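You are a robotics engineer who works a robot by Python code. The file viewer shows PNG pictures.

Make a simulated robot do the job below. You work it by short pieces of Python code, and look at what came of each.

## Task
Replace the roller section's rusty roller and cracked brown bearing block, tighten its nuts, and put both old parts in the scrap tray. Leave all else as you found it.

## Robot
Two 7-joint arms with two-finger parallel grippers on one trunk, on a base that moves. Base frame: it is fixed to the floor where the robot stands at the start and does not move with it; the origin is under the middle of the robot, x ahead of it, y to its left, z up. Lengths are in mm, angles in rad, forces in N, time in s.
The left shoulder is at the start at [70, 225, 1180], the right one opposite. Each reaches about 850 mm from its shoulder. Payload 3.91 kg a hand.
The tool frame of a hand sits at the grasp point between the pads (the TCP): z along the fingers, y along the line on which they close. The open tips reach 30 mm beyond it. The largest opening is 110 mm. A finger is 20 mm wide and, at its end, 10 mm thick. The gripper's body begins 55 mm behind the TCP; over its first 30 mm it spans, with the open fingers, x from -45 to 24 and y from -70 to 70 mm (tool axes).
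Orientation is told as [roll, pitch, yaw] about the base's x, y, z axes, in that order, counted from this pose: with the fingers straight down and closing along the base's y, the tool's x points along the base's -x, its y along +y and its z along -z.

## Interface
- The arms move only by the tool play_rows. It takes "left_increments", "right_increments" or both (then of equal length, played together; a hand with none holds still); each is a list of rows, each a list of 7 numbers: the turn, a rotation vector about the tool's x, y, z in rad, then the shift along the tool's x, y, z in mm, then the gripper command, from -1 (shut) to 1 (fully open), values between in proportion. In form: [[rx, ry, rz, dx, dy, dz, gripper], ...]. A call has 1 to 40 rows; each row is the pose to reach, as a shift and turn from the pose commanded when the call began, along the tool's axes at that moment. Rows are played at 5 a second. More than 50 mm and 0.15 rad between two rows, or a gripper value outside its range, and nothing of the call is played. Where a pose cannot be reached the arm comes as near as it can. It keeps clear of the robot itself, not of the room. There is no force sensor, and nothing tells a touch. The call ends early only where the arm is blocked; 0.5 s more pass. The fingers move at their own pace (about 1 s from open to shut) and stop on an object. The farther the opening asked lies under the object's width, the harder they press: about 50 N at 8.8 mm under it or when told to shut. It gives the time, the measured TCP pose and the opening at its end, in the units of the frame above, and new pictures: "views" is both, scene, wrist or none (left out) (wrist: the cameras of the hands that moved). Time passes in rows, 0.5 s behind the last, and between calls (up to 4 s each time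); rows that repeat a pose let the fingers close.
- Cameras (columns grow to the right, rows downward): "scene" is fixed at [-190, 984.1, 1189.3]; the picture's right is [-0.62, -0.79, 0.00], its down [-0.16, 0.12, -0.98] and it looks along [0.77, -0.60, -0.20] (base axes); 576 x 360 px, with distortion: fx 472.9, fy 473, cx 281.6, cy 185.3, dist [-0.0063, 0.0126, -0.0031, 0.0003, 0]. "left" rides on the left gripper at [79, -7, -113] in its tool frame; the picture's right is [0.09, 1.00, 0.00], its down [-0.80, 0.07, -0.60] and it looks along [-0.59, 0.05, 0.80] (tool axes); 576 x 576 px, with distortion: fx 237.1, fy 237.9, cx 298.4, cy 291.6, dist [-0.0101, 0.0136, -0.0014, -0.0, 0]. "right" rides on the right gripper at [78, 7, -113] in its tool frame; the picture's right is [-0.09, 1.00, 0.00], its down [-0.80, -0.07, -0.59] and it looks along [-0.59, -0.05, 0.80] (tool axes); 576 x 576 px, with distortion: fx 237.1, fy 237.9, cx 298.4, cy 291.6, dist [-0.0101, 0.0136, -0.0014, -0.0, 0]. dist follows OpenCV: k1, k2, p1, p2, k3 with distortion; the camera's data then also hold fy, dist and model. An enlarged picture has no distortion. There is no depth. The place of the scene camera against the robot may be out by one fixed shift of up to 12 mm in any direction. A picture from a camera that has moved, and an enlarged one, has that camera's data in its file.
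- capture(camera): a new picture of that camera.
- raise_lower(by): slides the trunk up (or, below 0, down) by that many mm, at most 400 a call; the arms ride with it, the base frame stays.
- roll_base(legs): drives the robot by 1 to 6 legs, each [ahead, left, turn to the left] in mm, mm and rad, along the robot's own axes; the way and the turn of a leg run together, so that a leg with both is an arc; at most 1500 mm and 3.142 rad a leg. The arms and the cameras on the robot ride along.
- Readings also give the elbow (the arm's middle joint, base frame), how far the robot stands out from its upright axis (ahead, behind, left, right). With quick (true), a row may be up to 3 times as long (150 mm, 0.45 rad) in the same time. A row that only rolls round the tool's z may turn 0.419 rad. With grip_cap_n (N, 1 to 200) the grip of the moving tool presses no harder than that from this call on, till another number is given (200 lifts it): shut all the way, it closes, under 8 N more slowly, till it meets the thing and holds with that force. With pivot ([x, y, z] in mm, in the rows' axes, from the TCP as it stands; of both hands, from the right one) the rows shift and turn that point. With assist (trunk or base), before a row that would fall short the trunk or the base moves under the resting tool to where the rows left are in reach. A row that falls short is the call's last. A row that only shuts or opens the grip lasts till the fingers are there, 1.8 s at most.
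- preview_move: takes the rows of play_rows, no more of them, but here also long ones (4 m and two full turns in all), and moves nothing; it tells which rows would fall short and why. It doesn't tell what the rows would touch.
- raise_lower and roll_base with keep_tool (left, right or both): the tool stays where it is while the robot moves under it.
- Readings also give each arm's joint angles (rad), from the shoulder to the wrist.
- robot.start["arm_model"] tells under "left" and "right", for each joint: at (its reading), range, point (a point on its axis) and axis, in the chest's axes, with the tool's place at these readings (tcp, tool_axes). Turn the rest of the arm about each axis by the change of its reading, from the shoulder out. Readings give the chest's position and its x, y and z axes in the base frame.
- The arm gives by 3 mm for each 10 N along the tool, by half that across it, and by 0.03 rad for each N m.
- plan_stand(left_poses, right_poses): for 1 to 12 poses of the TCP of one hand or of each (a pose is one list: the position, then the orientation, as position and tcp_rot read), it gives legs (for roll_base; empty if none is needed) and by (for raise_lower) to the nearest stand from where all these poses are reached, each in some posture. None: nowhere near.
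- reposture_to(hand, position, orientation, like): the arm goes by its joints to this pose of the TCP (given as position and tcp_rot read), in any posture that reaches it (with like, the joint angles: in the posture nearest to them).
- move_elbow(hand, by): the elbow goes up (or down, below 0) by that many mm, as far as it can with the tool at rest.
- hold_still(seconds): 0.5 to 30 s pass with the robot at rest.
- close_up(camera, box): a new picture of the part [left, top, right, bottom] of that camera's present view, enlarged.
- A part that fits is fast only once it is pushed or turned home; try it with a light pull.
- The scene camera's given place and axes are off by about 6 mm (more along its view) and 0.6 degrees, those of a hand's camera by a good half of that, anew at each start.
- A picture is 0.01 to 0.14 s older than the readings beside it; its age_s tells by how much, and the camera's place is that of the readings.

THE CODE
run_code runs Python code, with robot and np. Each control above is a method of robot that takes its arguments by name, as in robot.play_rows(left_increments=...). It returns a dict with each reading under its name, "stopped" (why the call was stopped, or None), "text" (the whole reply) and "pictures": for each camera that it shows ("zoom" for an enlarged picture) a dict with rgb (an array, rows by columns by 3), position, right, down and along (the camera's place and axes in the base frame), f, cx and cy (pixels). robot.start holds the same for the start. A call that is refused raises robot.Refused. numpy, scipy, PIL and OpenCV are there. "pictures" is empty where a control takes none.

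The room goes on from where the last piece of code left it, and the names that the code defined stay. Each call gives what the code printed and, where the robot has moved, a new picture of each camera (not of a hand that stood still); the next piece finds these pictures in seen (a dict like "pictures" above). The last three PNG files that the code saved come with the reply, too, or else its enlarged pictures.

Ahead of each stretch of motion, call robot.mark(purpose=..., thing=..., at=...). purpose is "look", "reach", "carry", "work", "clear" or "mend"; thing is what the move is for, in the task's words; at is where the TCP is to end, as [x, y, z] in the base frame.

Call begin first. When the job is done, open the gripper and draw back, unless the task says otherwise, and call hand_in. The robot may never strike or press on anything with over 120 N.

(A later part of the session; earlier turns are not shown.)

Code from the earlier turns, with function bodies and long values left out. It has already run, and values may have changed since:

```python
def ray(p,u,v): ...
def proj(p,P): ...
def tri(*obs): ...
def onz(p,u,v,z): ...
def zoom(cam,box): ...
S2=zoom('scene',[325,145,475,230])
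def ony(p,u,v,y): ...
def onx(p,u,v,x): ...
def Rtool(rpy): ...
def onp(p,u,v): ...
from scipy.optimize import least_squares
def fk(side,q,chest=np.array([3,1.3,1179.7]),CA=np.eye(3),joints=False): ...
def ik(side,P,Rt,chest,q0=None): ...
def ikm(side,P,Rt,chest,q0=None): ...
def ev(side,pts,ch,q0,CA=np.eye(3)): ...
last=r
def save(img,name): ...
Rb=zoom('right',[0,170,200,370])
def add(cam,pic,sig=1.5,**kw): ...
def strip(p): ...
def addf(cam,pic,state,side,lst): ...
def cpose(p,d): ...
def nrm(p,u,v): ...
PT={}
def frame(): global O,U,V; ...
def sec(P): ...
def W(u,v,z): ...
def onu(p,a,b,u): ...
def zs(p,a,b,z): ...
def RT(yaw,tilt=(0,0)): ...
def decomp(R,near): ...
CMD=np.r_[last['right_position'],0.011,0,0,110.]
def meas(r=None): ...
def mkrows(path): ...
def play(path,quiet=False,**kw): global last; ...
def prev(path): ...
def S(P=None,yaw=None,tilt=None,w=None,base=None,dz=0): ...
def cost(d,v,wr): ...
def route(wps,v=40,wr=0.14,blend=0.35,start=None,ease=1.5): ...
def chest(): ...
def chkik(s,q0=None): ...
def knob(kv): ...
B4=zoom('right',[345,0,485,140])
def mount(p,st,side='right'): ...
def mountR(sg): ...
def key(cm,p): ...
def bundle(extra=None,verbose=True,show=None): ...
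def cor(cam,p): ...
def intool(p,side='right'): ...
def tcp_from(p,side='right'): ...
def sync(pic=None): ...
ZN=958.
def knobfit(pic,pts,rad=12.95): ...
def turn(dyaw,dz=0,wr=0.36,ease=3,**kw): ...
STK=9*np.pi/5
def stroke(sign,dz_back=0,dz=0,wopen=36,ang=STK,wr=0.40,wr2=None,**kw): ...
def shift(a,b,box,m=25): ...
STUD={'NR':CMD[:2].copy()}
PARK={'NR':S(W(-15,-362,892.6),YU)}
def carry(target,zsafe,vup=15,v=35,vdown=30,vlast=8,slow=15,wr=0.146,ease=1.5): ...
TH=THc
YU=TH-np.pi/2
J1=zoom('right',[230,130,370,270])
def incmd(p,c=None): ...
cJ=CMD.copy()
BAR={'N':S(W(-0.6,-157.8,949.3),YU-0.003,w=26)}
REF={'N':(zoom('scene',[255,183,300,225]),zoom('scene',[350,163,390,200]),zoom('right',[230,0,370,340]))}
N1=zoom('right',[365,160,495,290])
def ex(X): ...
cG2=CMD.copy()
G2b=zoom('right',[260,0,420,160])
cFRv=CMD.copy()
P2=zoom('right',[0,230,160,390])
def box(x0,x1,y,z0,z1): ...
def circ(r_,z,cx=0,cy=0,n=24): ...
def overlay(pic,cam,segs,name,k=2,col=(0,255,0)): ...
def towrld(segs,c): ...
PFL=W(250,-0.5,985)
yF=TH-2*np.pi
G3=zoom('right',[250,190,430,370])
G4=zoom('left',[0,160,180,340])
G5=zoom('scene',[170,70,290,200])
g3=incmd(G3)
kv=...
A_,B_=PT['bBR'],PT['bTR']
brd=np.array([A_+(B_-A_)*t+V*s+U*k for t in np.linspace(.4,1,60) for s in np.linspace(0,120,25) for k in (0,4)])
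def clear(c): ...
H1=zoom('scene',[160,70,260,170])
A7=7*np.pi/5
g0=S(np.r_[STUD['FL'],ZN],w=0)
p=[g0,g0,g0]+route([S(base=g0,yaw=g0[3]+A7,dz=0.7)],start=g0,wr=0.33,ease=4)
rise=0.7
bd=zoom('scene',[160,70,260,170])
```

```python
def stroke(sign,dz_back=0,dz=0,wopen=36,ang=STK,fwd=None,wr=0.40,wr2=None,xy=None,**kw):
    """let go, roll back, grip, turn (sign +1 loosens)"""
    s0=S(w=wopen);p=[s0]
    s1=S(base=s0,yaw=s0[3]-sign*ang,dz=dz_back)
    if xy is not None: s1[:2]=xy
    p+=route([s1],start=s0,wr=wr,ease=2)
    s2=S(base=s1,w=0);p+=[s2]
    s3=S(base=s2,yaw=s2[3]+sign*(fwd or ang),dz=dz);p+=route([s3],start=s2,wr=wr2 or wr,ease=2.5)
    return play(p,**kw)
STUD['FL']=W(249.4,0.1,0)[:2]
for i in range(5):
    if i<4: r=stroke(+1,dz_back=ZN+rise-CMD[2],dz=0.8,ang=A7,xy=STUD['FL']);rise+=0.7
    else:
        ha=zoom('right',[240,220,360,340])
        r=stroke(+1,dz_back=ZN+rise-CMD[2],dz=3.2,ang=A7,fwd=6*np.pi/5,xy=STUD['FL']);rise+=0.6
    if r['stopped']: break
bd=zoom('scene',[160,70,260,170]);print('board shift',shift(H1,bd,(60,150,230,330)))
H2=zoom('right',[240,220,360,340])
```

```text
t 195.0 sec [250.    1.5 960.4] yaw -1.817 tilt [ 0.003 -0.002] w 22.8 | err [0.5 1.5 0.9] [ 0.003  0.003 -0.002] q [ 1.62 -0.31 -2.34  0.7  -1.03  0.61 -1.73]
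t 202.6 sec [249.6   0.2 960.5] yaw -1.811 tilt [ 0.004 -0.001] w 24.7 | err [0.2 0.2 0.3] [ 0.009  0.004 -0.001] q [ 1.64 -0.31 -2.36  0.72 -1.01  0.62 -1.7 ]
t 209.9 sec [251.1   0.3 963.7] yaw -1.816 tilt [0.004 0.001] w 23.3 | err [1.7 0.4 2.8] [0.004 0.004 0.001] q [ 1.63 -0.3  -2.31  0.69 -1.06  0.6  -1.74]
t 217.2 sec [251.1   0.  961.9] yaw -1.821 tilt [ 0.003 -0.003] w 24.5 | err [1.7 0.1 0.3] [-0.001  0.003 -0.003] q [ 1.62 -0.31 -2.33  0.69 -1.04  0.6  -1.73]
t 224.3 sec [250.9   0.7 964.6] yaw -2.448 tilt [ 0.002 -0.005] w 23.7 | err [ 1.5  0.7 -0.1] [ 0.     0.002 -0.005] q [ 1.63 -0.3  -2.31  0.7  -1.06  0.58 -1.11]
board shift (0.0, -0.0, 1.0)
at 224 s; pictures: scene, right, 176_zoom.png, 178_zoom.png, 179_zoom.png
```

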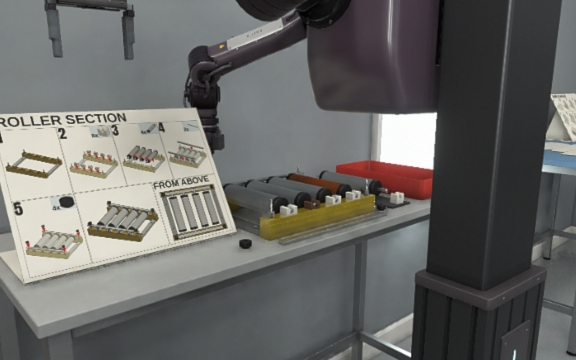

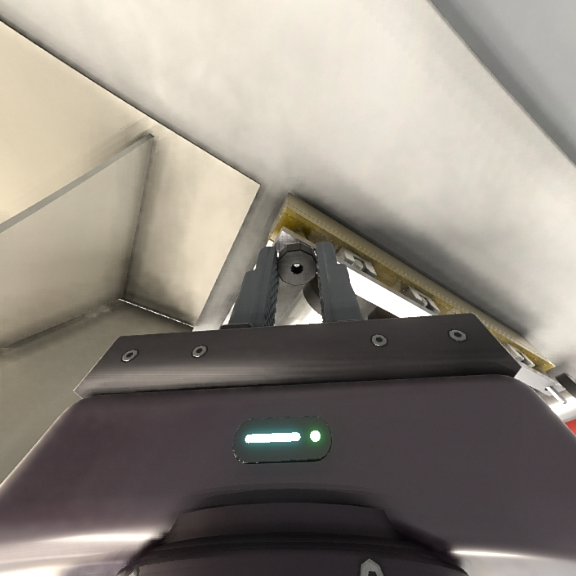

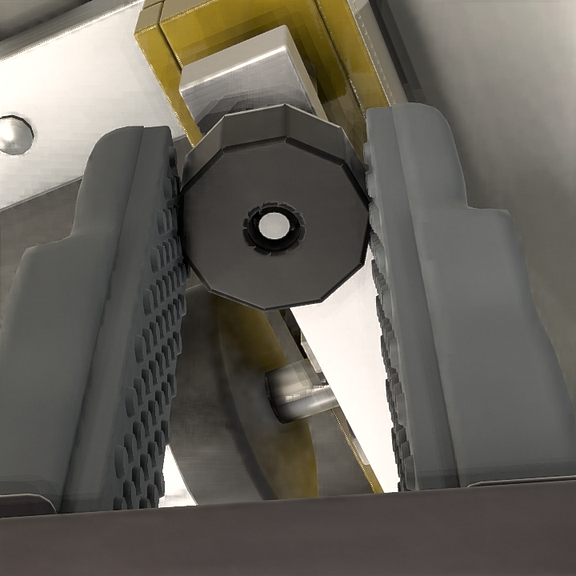

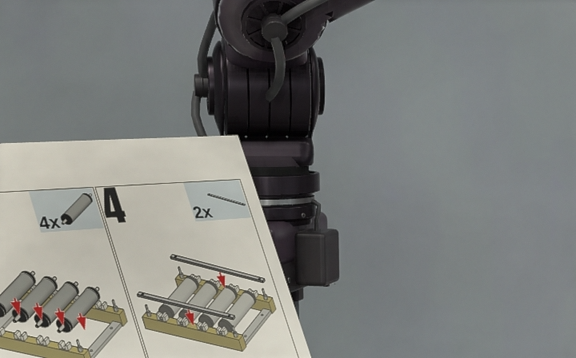

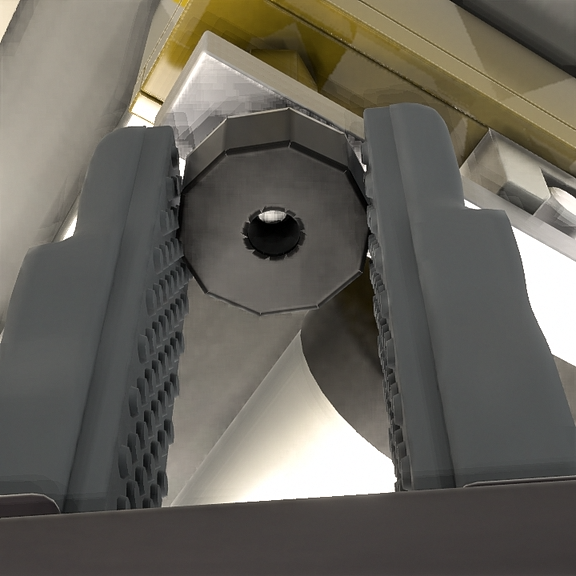

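```python
ch_=chest();print(ch_)
for nm,s in [('rear bar',S(W(298,-158,892),YU)),('rear bar right',S(W(298,-220,892),YU)),('far bar',S(W(250,-158,949),YU)),('nut',S(W(100,-364,892),YU)),('nut rear',S(W(295,-370,892),YU)),
             ('spare roller',S(W(156,-433,915),TH)),('spare block',S(W(-10,-438,905),TH)),('tray',S(W(130,-570,930),TH)),('tray up',S(W(130,-570,1020),TH))]:
    out=[]
    for dz in (0,-70):
        last['chest position']=list(ch_+[0,0,dz]);out.append(chkik(s))
    print(nm,out)
last['chest position']=list(ch_)
rb=cor('right',Rb)
print('tray',tri((rb,134,130),(cor('scene',S2),380,150)),tri((rb,232,497),(cor('scene',S2),170,74)),tri((rb,188,102),(cor('scene',S2),378,226)))
print([zs(rb,*q,915).round(0) for q in [(134,130),(232,497),(0,150),(350,440)]])
print([zs(cor('scene',S2),*q,915).round(0) for q in [(42,95),(170,74),(497,123),(380,150)]])
```

```text
[ 250.2  372.3 1318.1]
rear bar [(array([ 1.4 , -0.15, -2.52,  0.39, -0.92,  0.72, -2.31]), np.float64(0.2), np.float64(0.05)), (array([ 1.56, -0.05, -2.24,  0.56, -1.16,  0.55, -2.46]), np.float64(0.0), np.float64(0.3))]
rear bar right [(array([ 1.4 , -0.02, -2.36,  0.41, -1.02,  0.61, -2.52]), np.float64(0.1), np.float64(0.2)), (array([ 1.57,  0.1 , -2.21,  0.64, -1.16,  0.5 , -2.55]), np.float64(0.0), np.float64(0.31))]
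far bar [(array([ 1.63,  0.16, -2.16,  1.02, -1.09,  0.35, -2.27]), np.float64(0.0), np.float64(0.37)), (array([ 1.81,  0.18, -2.2 ,  1.13, -1.12,  0.46, -2.21]), np.float64(0.0), np.float64(0.34))]
nut [(array([ 1.55,  0.97, -2.1 ,  1.63, -1.03, -0.05, -2.54]), np.float64(0.0), np.float64(0.43)), (array([ 1.77,  1.02, -2.15,  1.76, -1.15,  0.03, -2.48]), np.float64(0.0), np.float64(0.31))]
nut rear [(array([ 1.39,  0.19, -2.5 ,  0.35, -0.9 ,  0.77, -2.65]), np.float64(0.1), np.float64(0.06)), (array([ 1.54,  0.29, -2.25,  0.5 , -1.17,  0.58, -2.85]), np.float64(0.0), np.float64(0.3))]
spare roller [(array([ 1.83,  0.5 , -2.56,  1.75, -1.05, -0.28, -2.99]), np.float64(171.3), np.float64(0.01)), (array([ 2.02,  0.55, -2.56,  1.89, -1.12, -0.22, -2.99]), np.float64(170.5), np.float64(0.01))]
spare block [(array([ 1.75,  0.72, -2.56,  2.17, -1.27, -0.6 , -2.99]), np.float64(141.4), np.float64(0.01)), (array([ 1.98,  0.81, -2.56,  2.34, -1.36, -0.49, -2.99]), np.float64(138.8), np.float64(0.01))]
tray [(array([ 1.77,  0.7 , -2.56,  1.73, -1.23, -0.53, -2.99]), np.float64(226.0), np.float64(0.01)), (array([ 1.96,  0.77, -2.56,  1.89, -1.34, -0.51, -2.99]), np.float64(227.1), np.float64(0.01))]
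tray up [(array([ 2.01,  0.78, -2.56,  1.92, -1.37, -0.48, -2.99]), np.float64(227.9), np.float64(0.01)), (array([ 2.2 ,  0.84, -2.56,  2.02, -1.45, -0.42, -2.99]), np.float64(232.5), np.float64(0.01))]
tray (array([ 582.918, -119.499,  918.812]), [1.11, 1.11]) (array([ 918.424, -271.237,  917.362]), [0.21, 0.21]) (array([ 582.954, -127.033,  861.762]), [1.27, 1.27])
[array([ -31., -533.,  915.]), array([ 295., -707.,  915.]), array([ -32., -630.,  915.]), array([ 242., -554.,  915.])]
[array([ 303., -540.,  915.]), array([ 302., -716.,  915.]), array([ -24., -716.,  915.]), array([ -22., -550.,  915.])]
at 224 s; pictures: none, as the robot has not moved
```

```python
PARK['FL']=S(W(100,-364,892.8),-1.82)
robot.mark(purpose='carry',thing='far left nut',at=list(PARK['FL'][:3]))
r=play(route([S(dz=5)],v=5,ease=1))
print('lifted',meas()[2])
assert meas()[2]>967.5
u1=S();u1[2]=981
u2=S(W(240,-40,984))
ov=S(base=PARK['FL']);ov[2]=990
p=route([u1,u2,ov,S(base=PARK['FL'],dz=15),PARK['FL']],v=[8,20,38,30,8],wr=0.146,ease=1.2)
r=play(p)
I1fl=zoom('right',[240,220,360,340]);bd=zoom('scene',[160,70,260,170]);print('board shift',shift(H1,bd,(60,150,230,330)))
```

```text
t 224.9 sec [249.5  -0.8 969.2] yaw -2.448 tilt [ 0.002 -0.005] w 23.7 | err [ 0.2 -0.8 -0.5] [ 0.     0.002 -0.005] q [ 1.64 -0.3  -2.3   0.71 -1.07  0.58 -1.11]
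lifted 969.2
t 229.8 sec [ 100.3 -363.6  893.8] yaw -1.822 tilt [ 0.003 -0.001] w 23.7 | err [0.3 0.4 1. ] [-0.002  0.003 -0.001] q [ 1.57  0.96 -2.12  1.65 -1.02 -0.04 -2.21]
board shift (-0.0, -0.0, 1.0)
at 230 s; pictures: scene, right, 183_zoom.png, 184_zoom.png
```

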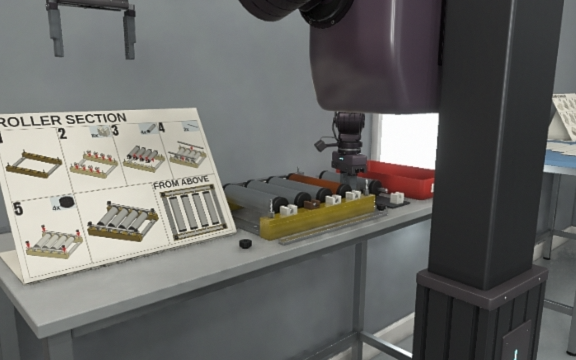

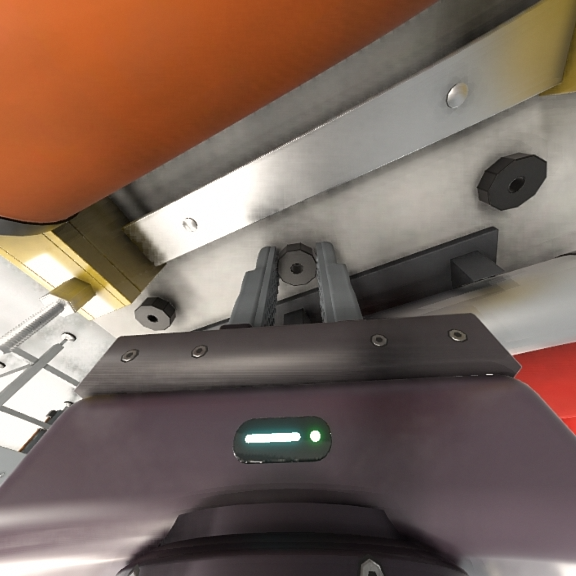

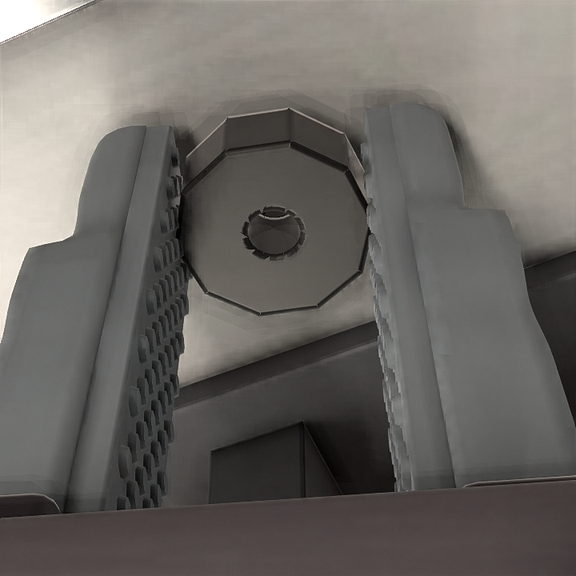

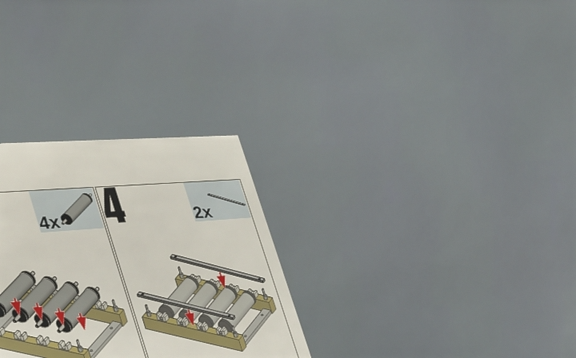

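```python
cFLp=CMD.copy();FLfull=seen['right']
def letgo(thing,w=36,dz=60,v=30):
    robot.mark(purpose='clear',thing=thing,at=list(CMD[:3]+[0,0,dz]))
    s0=S(w=w)
    return play([s0]+route([S(base=s0,dz=dz)],start=s0,v=v,ease=1),quiet=True)
letgo('far left nut',36,65)
BAR['F']=S(W(249.6,-157.8,949.3),YU,w=26)
robot.mark(purpose='reach',thing='far bar',at=list(BAR['F'][:3]))
a_=S();a_[2]=992
b_=S(base=BAR['F'],w=28);b_[2]=992
r=play(route([a_,b_,S(base=b_,dz=-12)],v=[30,35,15],wr=0.146))
J1f=zoom('right',[230,130,370,270]);J2f=zoom('right',[230,200,370,340]);J3f=zoom('right',[210,0,370,160])
```

```text
t 235.1 sec [ 249.9 -158.3  981.1] yaw -1.510 tilt [0.003 0.001] w 29.2 | err [ 0.3 -0.5  1.1] [-0.004  0.003  0.001] q [ 1.64  0.21 -2.    1.04 -1.23  0.27 -2.33]
at 235 s; pictures: scene, right, 188_zoom.png, 189_zoom.png, 190_zoom.png
```

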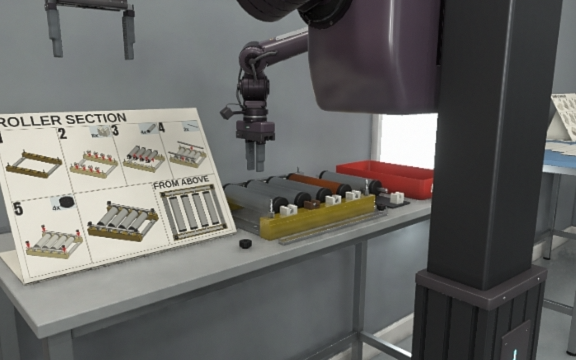

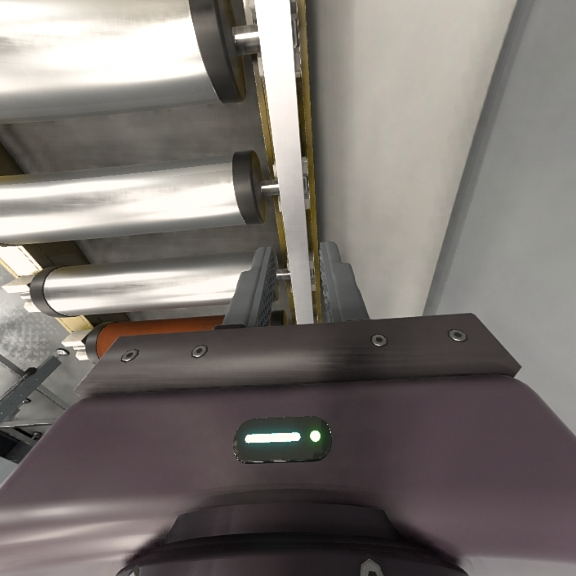

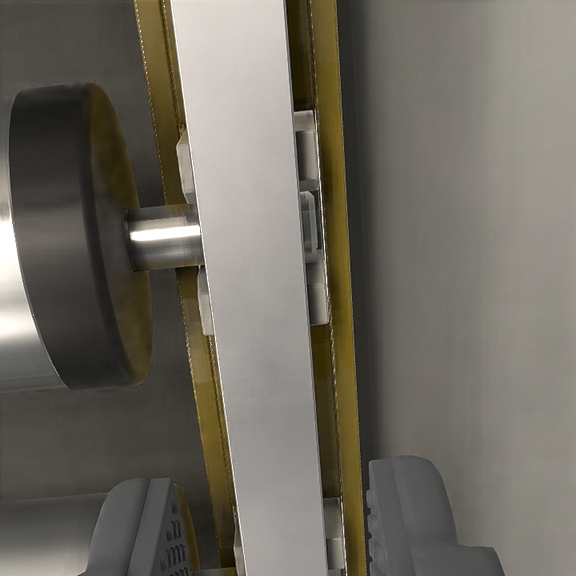

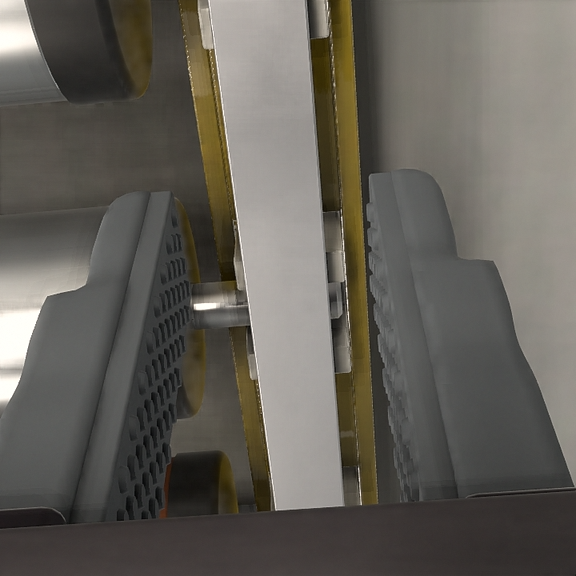

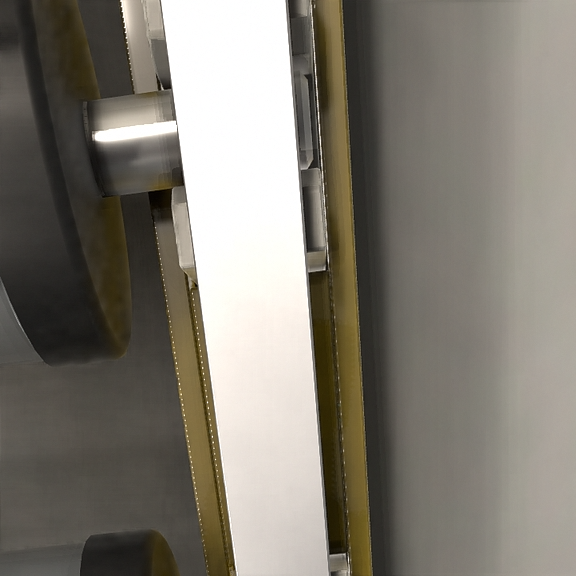

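```python
cJf=CMD.copy();Jf0=seen['right']
j1,j2,j3=incmd(J1f),incmd(J2f),incmd(J3f)
print('bar',[zs(p_,*q,926.5).round(1)[:2] for p_,q in [(j3,(161,0)),(j3,(288,0)),(j1,(189,140)),(j1,(295,140)),(j2,(276,510)),(j2,(343,507))]])
print('block2 far',[zs(j1,*q,918).round(1)[:2] for q in [(177,143),(317,130),(203,334),(329,323)]],'axle2',[zs(j1,*q,912.5).round(1)[:2] for q in [(128,209),(134,270),(316,225)]])
BAR['F']=S(W(249.2,-157.8,949.3),YU-0.003,w=26)
r=play(route([S(base=BAR['F'],dz=15),BAR['F']],v=[15,12])+[S(base=BAR['F'],w=0)])
M0f=zoom('right',[230,200,370,340]);M1f=zoom('scene',[215,150,315,212])
PARK['barF']=S(base=BAR['F'],P=W(300,-195,891.8),w=0)
robot.mark(purpose='carry',thing='far bar',at=list(PARK['barF'][:3]))
r=play(route([S(dz=12),S(dz=34)],v=[6,12]))
REF['F']=(zoom('scene',[215,150,315,212]),zoom('scene',[280,150,320,185]),zoom('right',[230,0,370,340]))
ov=S(base=PARK['barF']);ov[2]=CMD[2]
p=route([ov,S(base=PARK['barF'],dz=14),PARK['barF']],v=[20,28,7]);prev(p)
```

```text
bar [array([241.4, -41. ]), array([257.2, -42.5]), array([ 241.4, -105.5]), array([ 257.1, -106.9]), array([ 241.5, -240.8]), array([ 256.9, -241.2])]
block2 far [array([ 238.7, -106.9]), array([ 260.6, -107.1]), array([ 238.6, -136.7]), array([ 260.6, -136.8])] axle2 [array([ 228.4, -116.7]), array([ 227.6, -126.4]), array([ 259.5, -122. ])]
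t 237.0 sec [ 249.8 -158.2  950.6] yaw -1.509 tilt [-0.001 -0.002] w 15.1 | err [ 0.6 -0.4  1.3] [-0.    -0.001 -0.002] q [ 1.59  0.19 -2.03  1.01 -1.18  0.24 -2.33]
t 238.7 sec [ 248.  -157.2  985.3] yaw -1.509 tilt [ 0.    -0.002] w 15.1 | err [-1.3  0.5  2. ] [-0.     0.    -0.002] q [ 1.65  0.22 -2.    1.06 -1.24  0.26 -2.32]
every row is in reach
at 239 s; pictures: scene, right, 196_zoom.png, 197_zoom.png, 198_zoom.png
```

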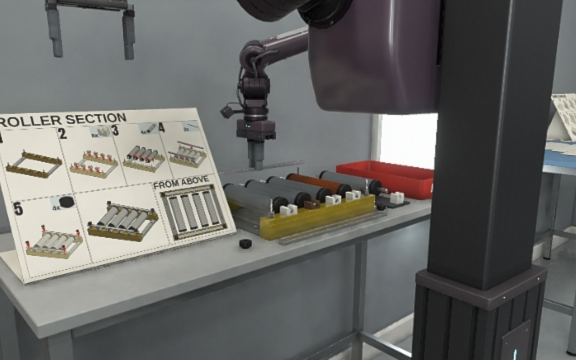

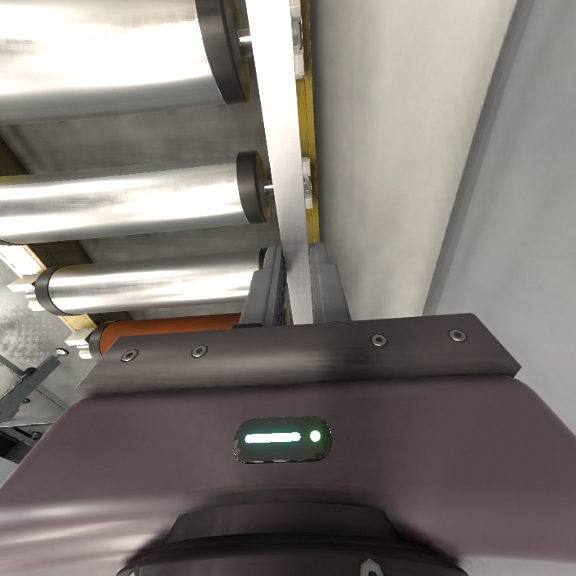

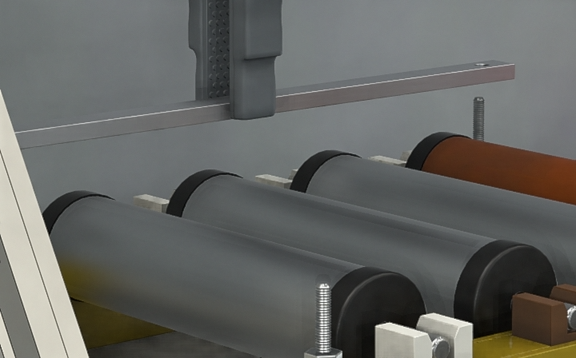

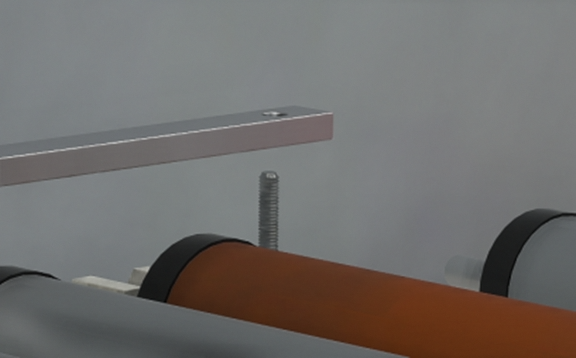

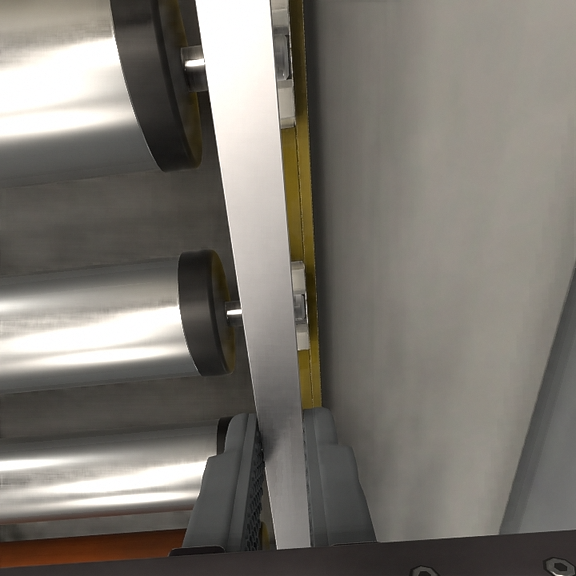

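```python
r=play(p)
M4f=zoom('right',[230,200,370,340]);M5f=zoom('right',[0,0,300,300])
```

```text
t 241.9 sec [ 300.6 -194.2  895.1] yaw -1.507 tilt [ 0.    -0.002] w 15.1 | err [0.5 0.8 3.3] [ 0.002  0.    -0.002] q [ 1.4  -0.08 -2.38  0.39 -1.02  0.63 -2.48]
at 242 s; pictures: scene, right, 202_zoom.png, 203_zoom.png
```

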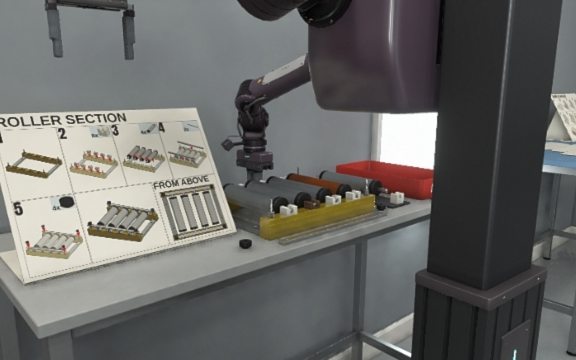

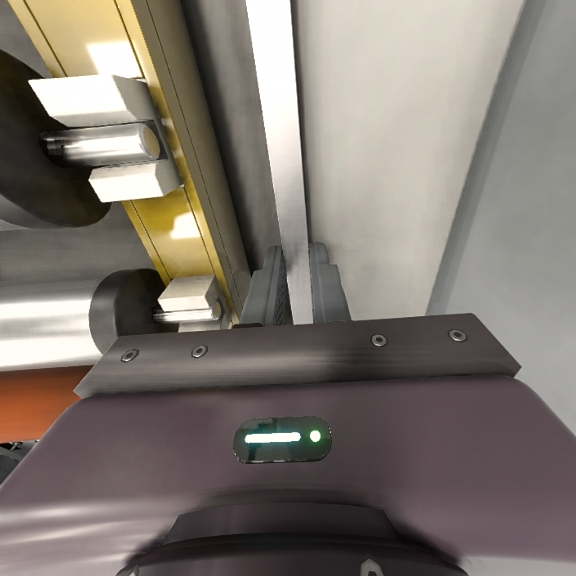

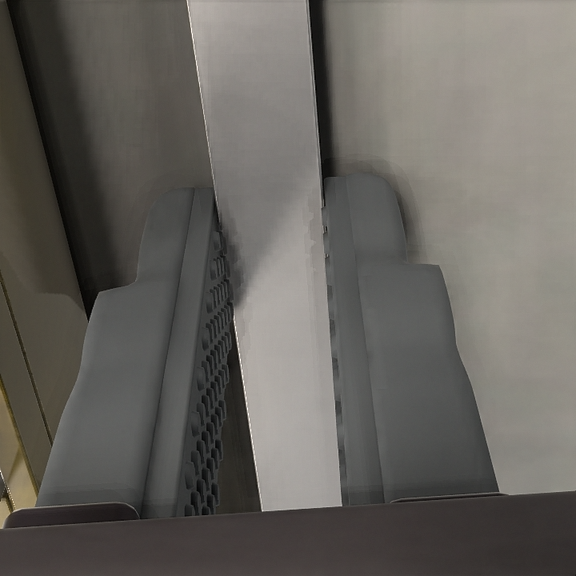

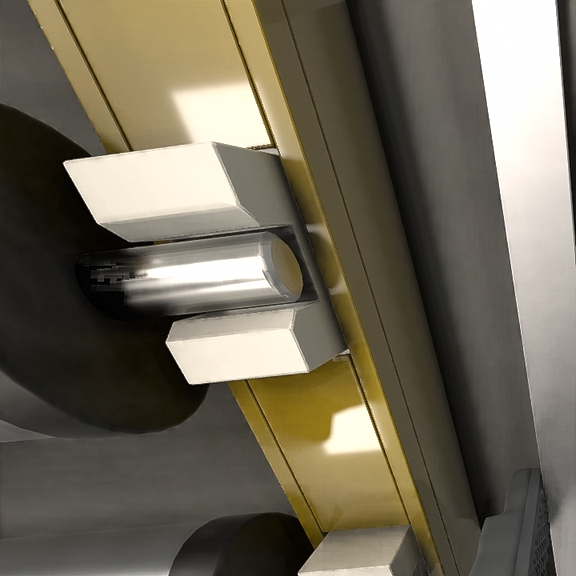

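```python
def locate(pic,pix,pts,c=None):
    """hand offset (section axes) from the commanded pose, from known points"""
    q=incmd(pic,c)
    def f(x):
        p=dict(q);p['position']=q['position']+x[0]*U+x[1]*V+[0,0,x[2]]
        return (proj(p,[W(*a) for a in pts])-np.array(pix)).ravel()
    s=least_squares(f,np.zeros(3));return s.x.round(2),np.abs(s.fun).max().round(1)
print(locate(M5f,[(64,161),(211,143),(188,383),(308,372)],[(238.7,-106.9,918.3),(260.6,-106.9,918.3),(238.7,-136.8,918.3),(260.6,-136.8,918.3)]))
print(locate(N1,[(148,152),(449,119),(100,491),(345,470)],[(-11.3,-106.6,918.3),(10.5,-106.6,918.3),(-11.3,-136.6,918.3),(10.5,-136.6,918.3)],PARK['barN']))
```

```text
(array([0.84, 0.97, 2.21]), np.float64(1.6))
(array([-0.44,  0.58,  0.8 ]), np.float64(2.3))
at 242 s; pictures: none, as the robot has not moved
```

```python
r=play([S(dz=-1.8),S(dz=-1.8)])
cBF=CMD.copy();M5f=zoom('right',[0,0,300,300]);M6f=zoom('right',[230,200,370,340])
letgo('far bar',26,70)
YR=TH-np.pi
V4=-265.8;V2=-121.7;UR=124.6
robot.mark(purpose='reach',thing='rusty roller',at=list(W(UR,V4,928)))
a_=S(yaw=CMD[3]-0.1);a_[2]=992
b_=S(W(UR,V4,992),YR,w=62)
r=play(route([a_,b_,S(base=b_,dz=-10)],v=[30,35,15],wr=0.146))
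T1=zoom('right',[200,180,400,380]);T2=zoom('right',[150,0,450,300])
```

```text
t 242.6 sec [ 300.8 -193.7  892.2] yaw -1.507 tilt [0. 0.] w 15.1 | err [0.7 1.3 2.2] [0.002 0.    0.   ] q [ 1.4  -0.08 -2.4   0.37 -1.01  0.64 -2.47]
t 249.3 sec [ 124.2 -265.7  981.8] yaw -3.076 tilt [ 0.    -0.003] w 61.6 | err [-0.4  0.1 -0.2] [ 0.     0.    -0.003] q [ 1.67  0.79 -1.96  1.74 -1.25  0.01 -0.68]
at 249 s; pictures: scene, right, 207_zoom.png, 210_zoom.png, 211_zoom.png
```

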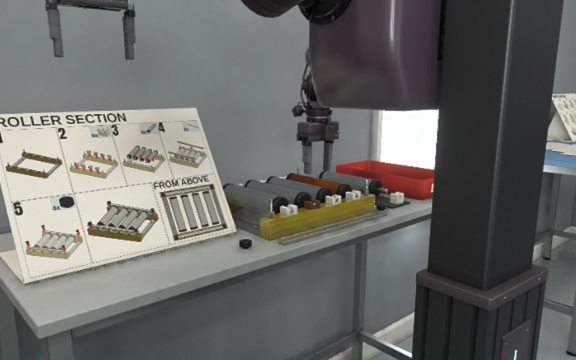

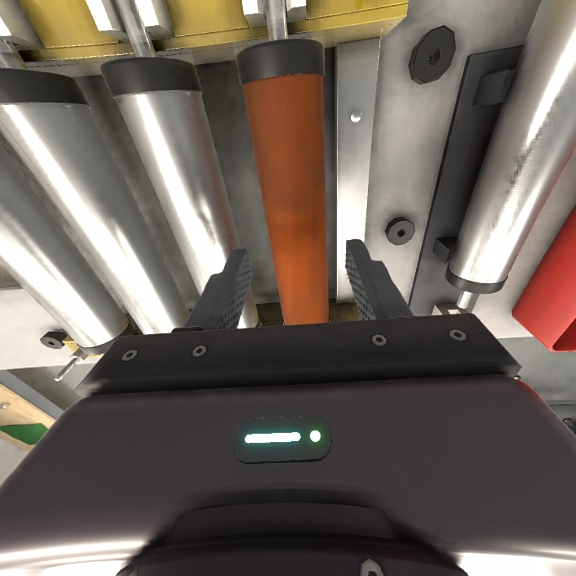

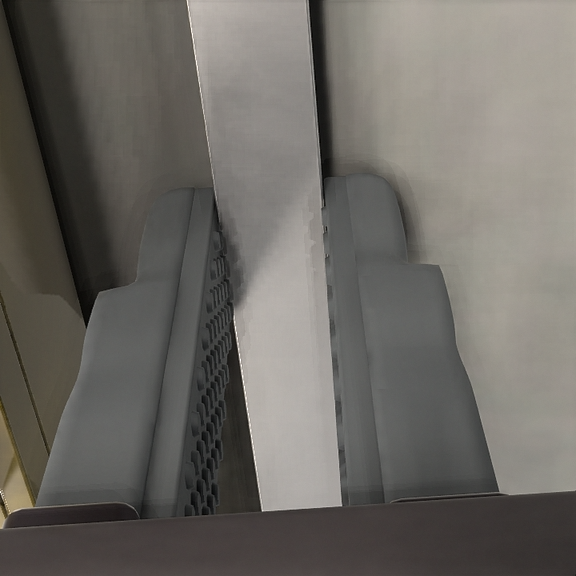

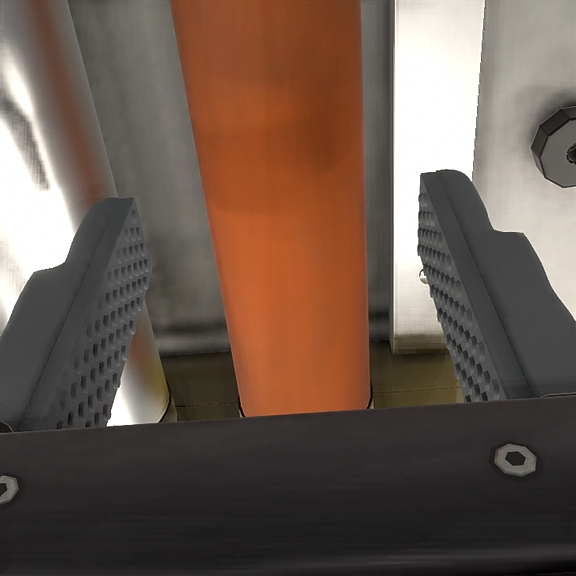

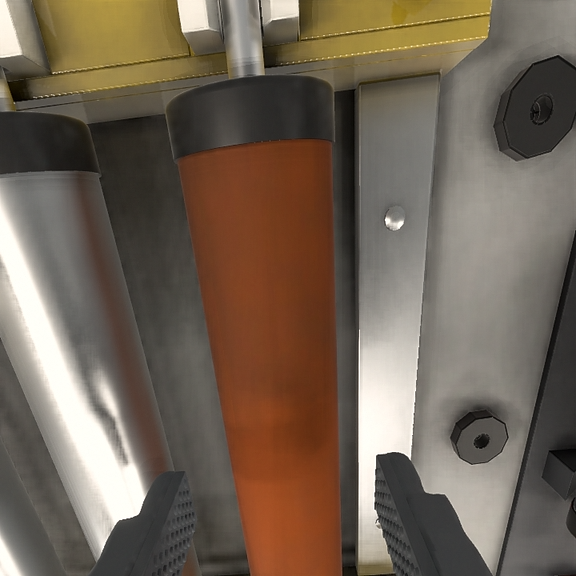

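```python
cT=CMD.copy();T0=seen['right']
def cylfit(obs,z0,R=None,zfix=False):
    rs=[(sec(o),np.array([r_@U,r_@V,r_[2]])) for o,r_ in [ray(*x) for x in obs]]
    def f(x):
        a=np.array([125,x[0],z0 if zfix else x[2]]);d=np.array([1,x[1],0]);out=[]
        for o,r_ in rs:
            n=np.cross(d,r_);n/=np.linalg.norm(n);out.append(abs((o-a)@n)-(R or x[3]))
        return np.r_[out,0.02*(x[2]-z0),0.02*(x[3]-24)]
    v0=np.mean([(o+r_*(z0-o[2])/r_[2])[1] for o,r_ in rs])
    s=least_squares(f,[v0,0,z0,24]);return s.x.round(3),np.abs(s.fun).max().round(2)
t1,t2=incmd(T1),incmd(T2)
print(cylfit([(t2,179,166),(t2,333,146),(t1,172,10),(t1,360,10),(t1,240,400),(t1,370,390)],912.5,zfix=True))
T3=zoom('right',[420,190,540,310]);T4=zoom('right',[440,0,576,200]);T5=zoom('right',[220,0,340,120])
```

```text
(array([-266.005,   -0.   ,  912.5  ,   22.744]), np.float64(0.3))
at 249 s; pictures: 213_zoom.png, 214_zoom.png, 215_zoom.png
```

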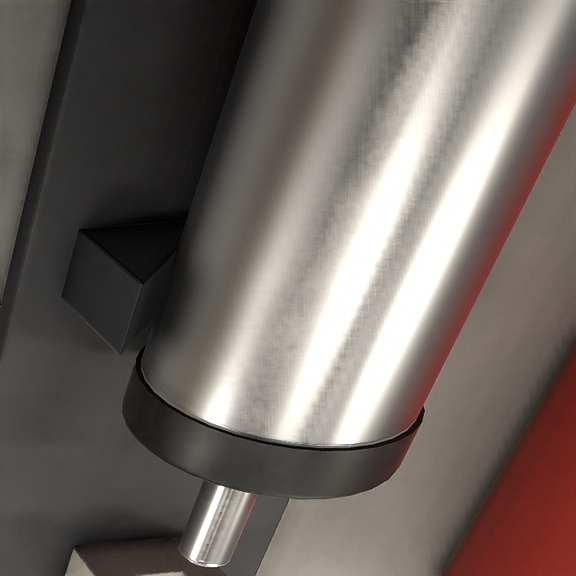

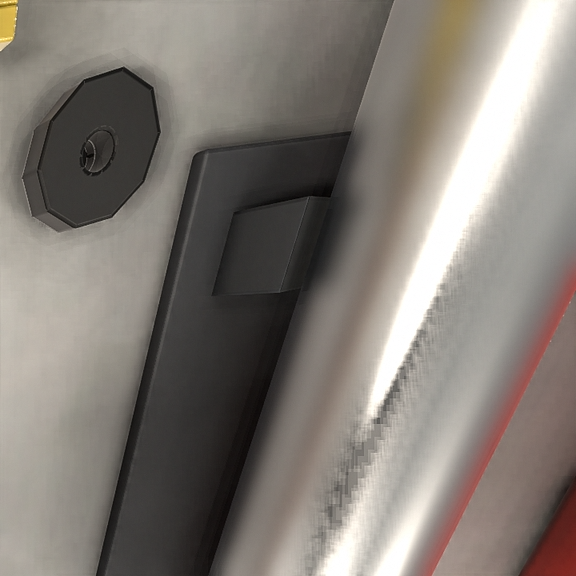

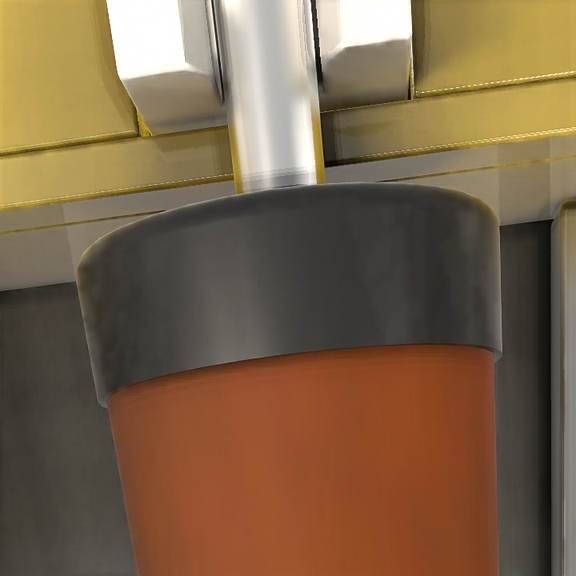

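```python
t3,t4,t5=incmd(T3),incmd(T4),incmd(T5);p2=incmd(P2,cFRv);g2b=incmd(G2b,cG2)
ob=[(t3,256,0),(t3,190,220),(t3,575,107),(t3,428,400),(t4,393,0),(t4,212,575),(t4,440,575),(t4,575,300),(g2b,295,305),(g2b,575,387),(p2,560,263),(p2,370,406)]
sp,e=cylfit(ob,895,R=23);print(sp,e)
def oncyl(p,a,b,ax,R):
    o,r_=ray(p,a,b);o=sec(o);r_=np.array([r_@U,r_@V,r_[2]])
    oo=o[1:]-ax;dd=r_[1:];A=dd@dd;B=oo@dd;C=oo@oo-R*R;t=(-B-np.sqrt(B*B-A*C))/A
    return (o+r_*t).round(1)
print('rusty far cap line',oncyl(t5,300,353,[-266,912.5],23.5),'cap end',oncyl(t5,290,186,[-266,912.5],23.5))
ax=[sp[0],sp[2]]
print('spare near cap line',oncyl(t3,290,443,ax,23),oncyl(p2,297,330,ax,23.5),'far cap line',oncyl(g2b,335,160,ax,23.5),oncyl(g2b,360,60,ax,23.5))
print('spare near cap line (reading frame)',oncyl(cor('right',B4),335,208,ax,23.5))
print('roller2 near cap line',oncyl(incmd(J1,cJ),491,200,[V2,912.5],23.5),'far',oncyl(incmd(J1f,cJf),17,245,[V2,912.5],23.5))
ROL=S(W(UR,-266.0,928),YR,w=60)
r=play(route([S(base=ROL,dz=20),ROL],v=[22,15])+[S(base=ROL,w=0)])
T6=zoom('right',[150,0,450,340])
robot.mark(purpose='carry',thing='rusty roller',at=list(W(135,-590,905)))
r=play(route([S(dz=15),S(dz=62)],v=[8,22]))
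T7=zoom('scene',[270,120,420,215])
```

```text
[-433.232    0.007  894.873   24.   ] 1.01
rusty far cap line [ 215.  -267.1  936. ] cap end [ 226.9 -267.7  935.9]
spare near cap line [  65.6 -423.7  915.8] [  65.5 -418.2  913. ] far cap line [ 243.9 -423.7  916.4] [ 244.2 -433.4  918.4]
spare near cap line (reading frame) [  65.7 -426.5  917.4]
roller2 near cap line [  34.9 -116.2  935.3] far [ 214.8 -115.7  935.2]
t 252.2 sec [ 125.  -266.7  928.5] yaw -3.075 tilt [-0.002  0.003] w 46.5 | err [ 0.4 -0.7  0.5] [ 0.001 -0.002  0.003] q [ 1.56  0.75 -1.99  1.66 -1.15 -0.04 -0.73]
t 253.8 sec [ 125.6 -265.9  990.3] yaw -3.078 tilt [-0.002  0.004] w 46.5 | err [1.  0.1 0.3] [-0.002 -0.002  0.004] q [ 1.67  0.8  -1.92  1.74 -1.28  0.02 -0.69]
at 254 s; pictures: scene, right, 217_zoom.png, 219_zoom.png
```

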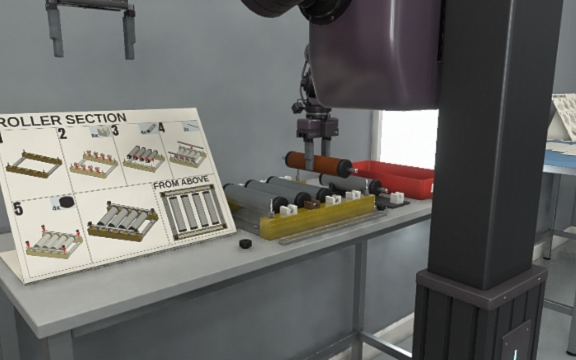

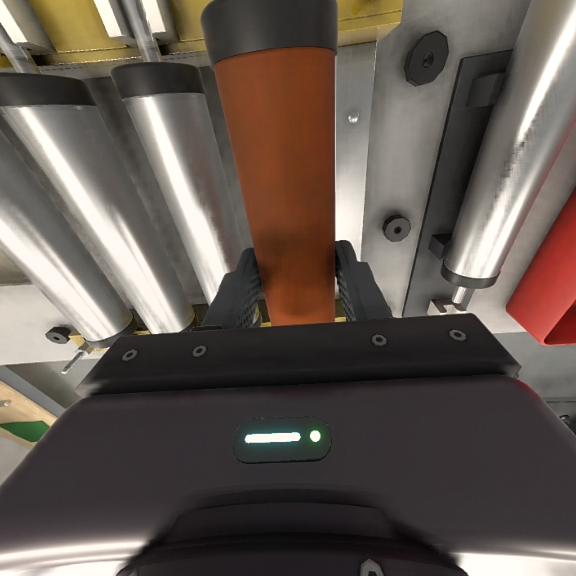

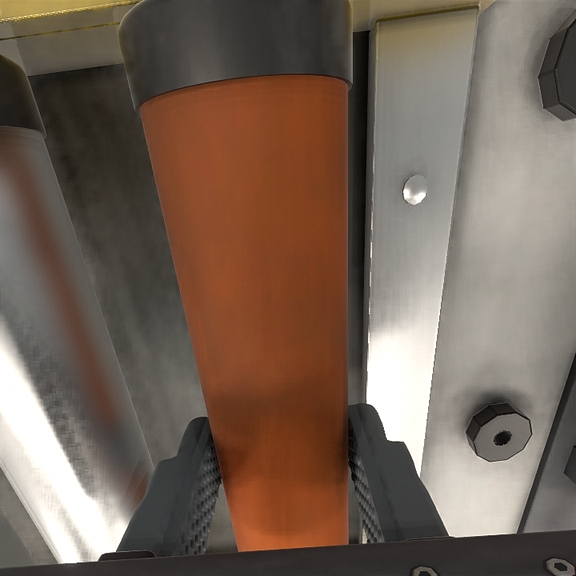

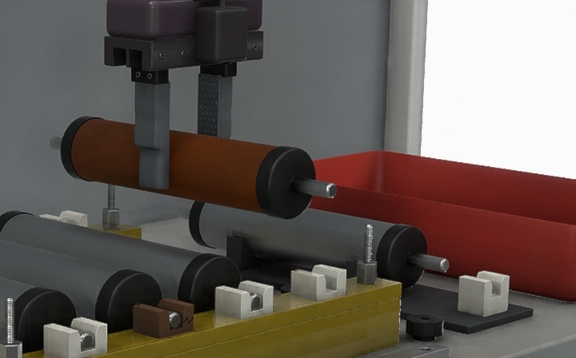

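```python
ov=S(W(138,-622,990))
p=route([ov],v=36,ease=2.5);prev(p+[S(base=ov,dz=-85)])
r=play(p)
```

```text
every row is in reach
t 257.4 sec [ 136.7 -622.2  989.1] yaw -3.075 tilt [-0.     0.001] w 46.5 | err [-1.3 -0.3 -0.9] [ 0.001 -0.     0.001] q [ 1.68  1.02 -2.13  0.87 -1.23  0.34 -1.73]
at 257 s; pictures: scene, right
```

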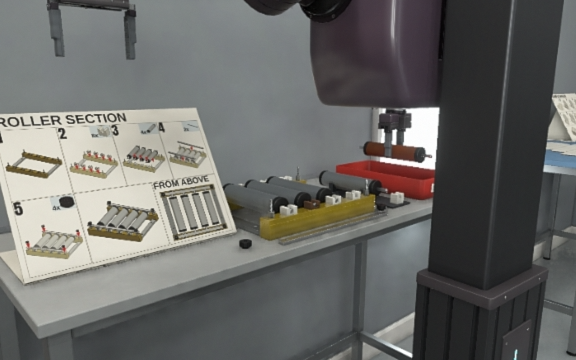

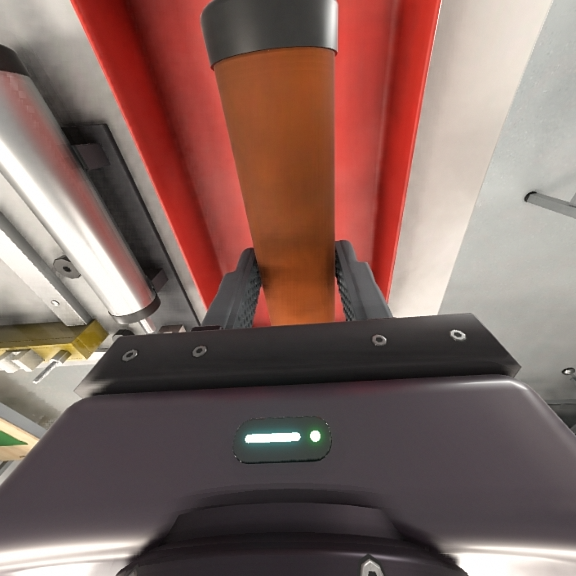

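```python
tr=incmd(seen['right'])
print([zs(tr,*q,918).round(0) for q in [(70,0),(206,308),(441,0),(391,300)]])
def sbox(u0,u1,v0,v1,z0,z1):
    c=[W(u,v,z) for z in (z0,z1) for u,v in ((u0,v0),(u1,v0),(u1,v1),(u0,v1))]
    e=[(0,1),(1,2),(2,3),(3,0),(4,5),(5,6),(6,7),(7,4),(0,4),(1,5),(2,6),(3,7)]
    return [(c[i],c[j]) for i,j in e]
tb=sbox(-35,296,-706,-536,862,918)
overlay(S2,cor('scene',S2),tb,'ov1.png');overlay(Rb,cor('right',Rb),tb,'ov2.png',k=1)
Q=zoom('scene',[325,125,440,205]);overlay(Q,cor('scene',Q),tb,'ov3.png',k=1)
```

```text
[array([ 264., -523.,  918.]), array([  68., -523.,  918.]), array([ 249., -703.,  918.]), array([  61., -706.,  918.])]
at 257 s; pictures: ov1.png, ov2.png, ov3.png
```

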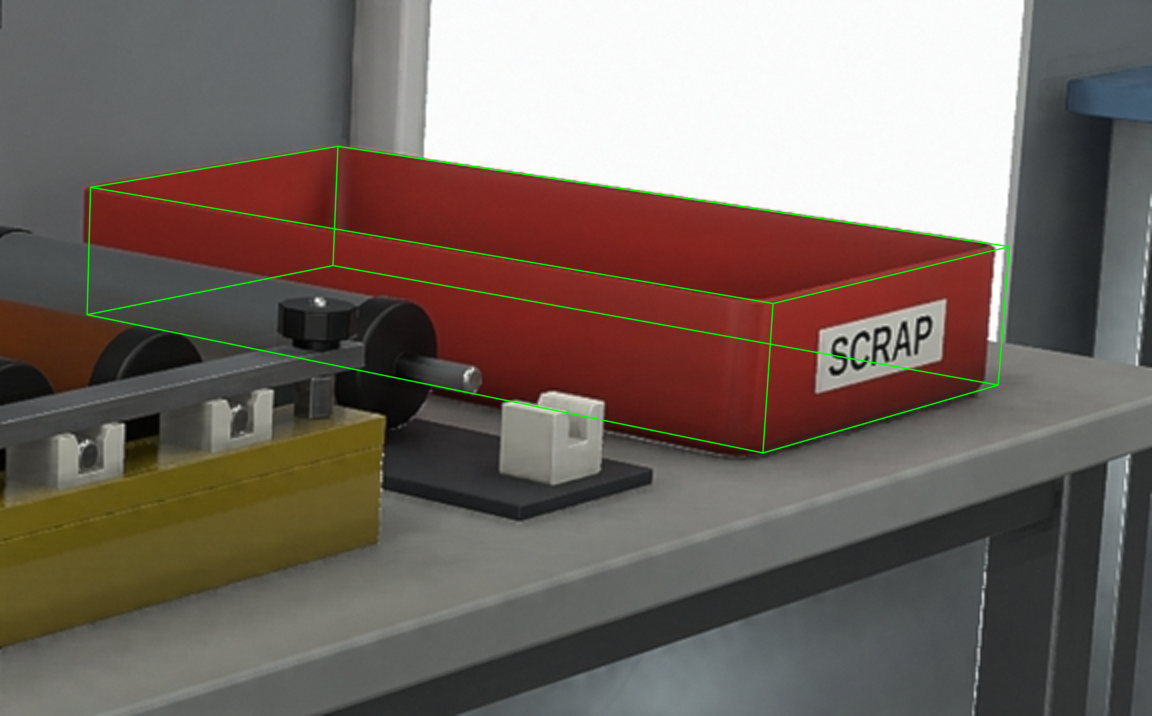

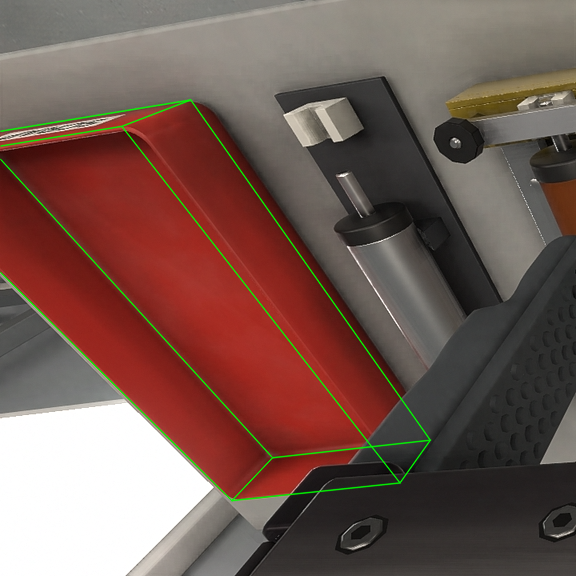

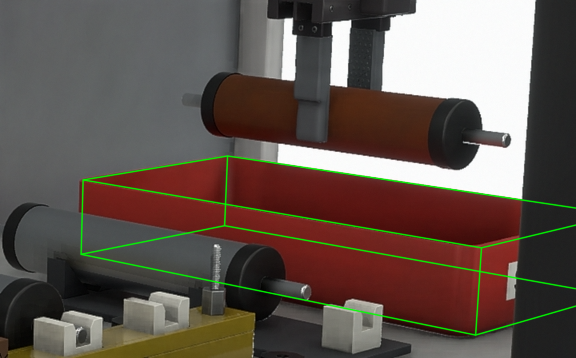

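```python
tg=S(W(131,-634,903))
r=play(route([S(base=tg,dz=70),S(base=tg,dz=12),tg],v=[15,22,6]))
Q=zoom('scene',[325,125,440,205]);Q2=zoom('right',[150,0,450,340])
```

```text
t 259.3 sec [ 131.7 -634.6  905. ] yaw -3.078 tilt [-0.002  0.002] w 46.5 | err [ 0.8 -0.6  2. ] [-0.002 -0.002  0.002] q [ 1.42  0.91 -2.12  0.66 -1.04  0.44 -1.72]
at 259 s; pictures: scene, right, 226_zoom.png, 227_zoom.png
```

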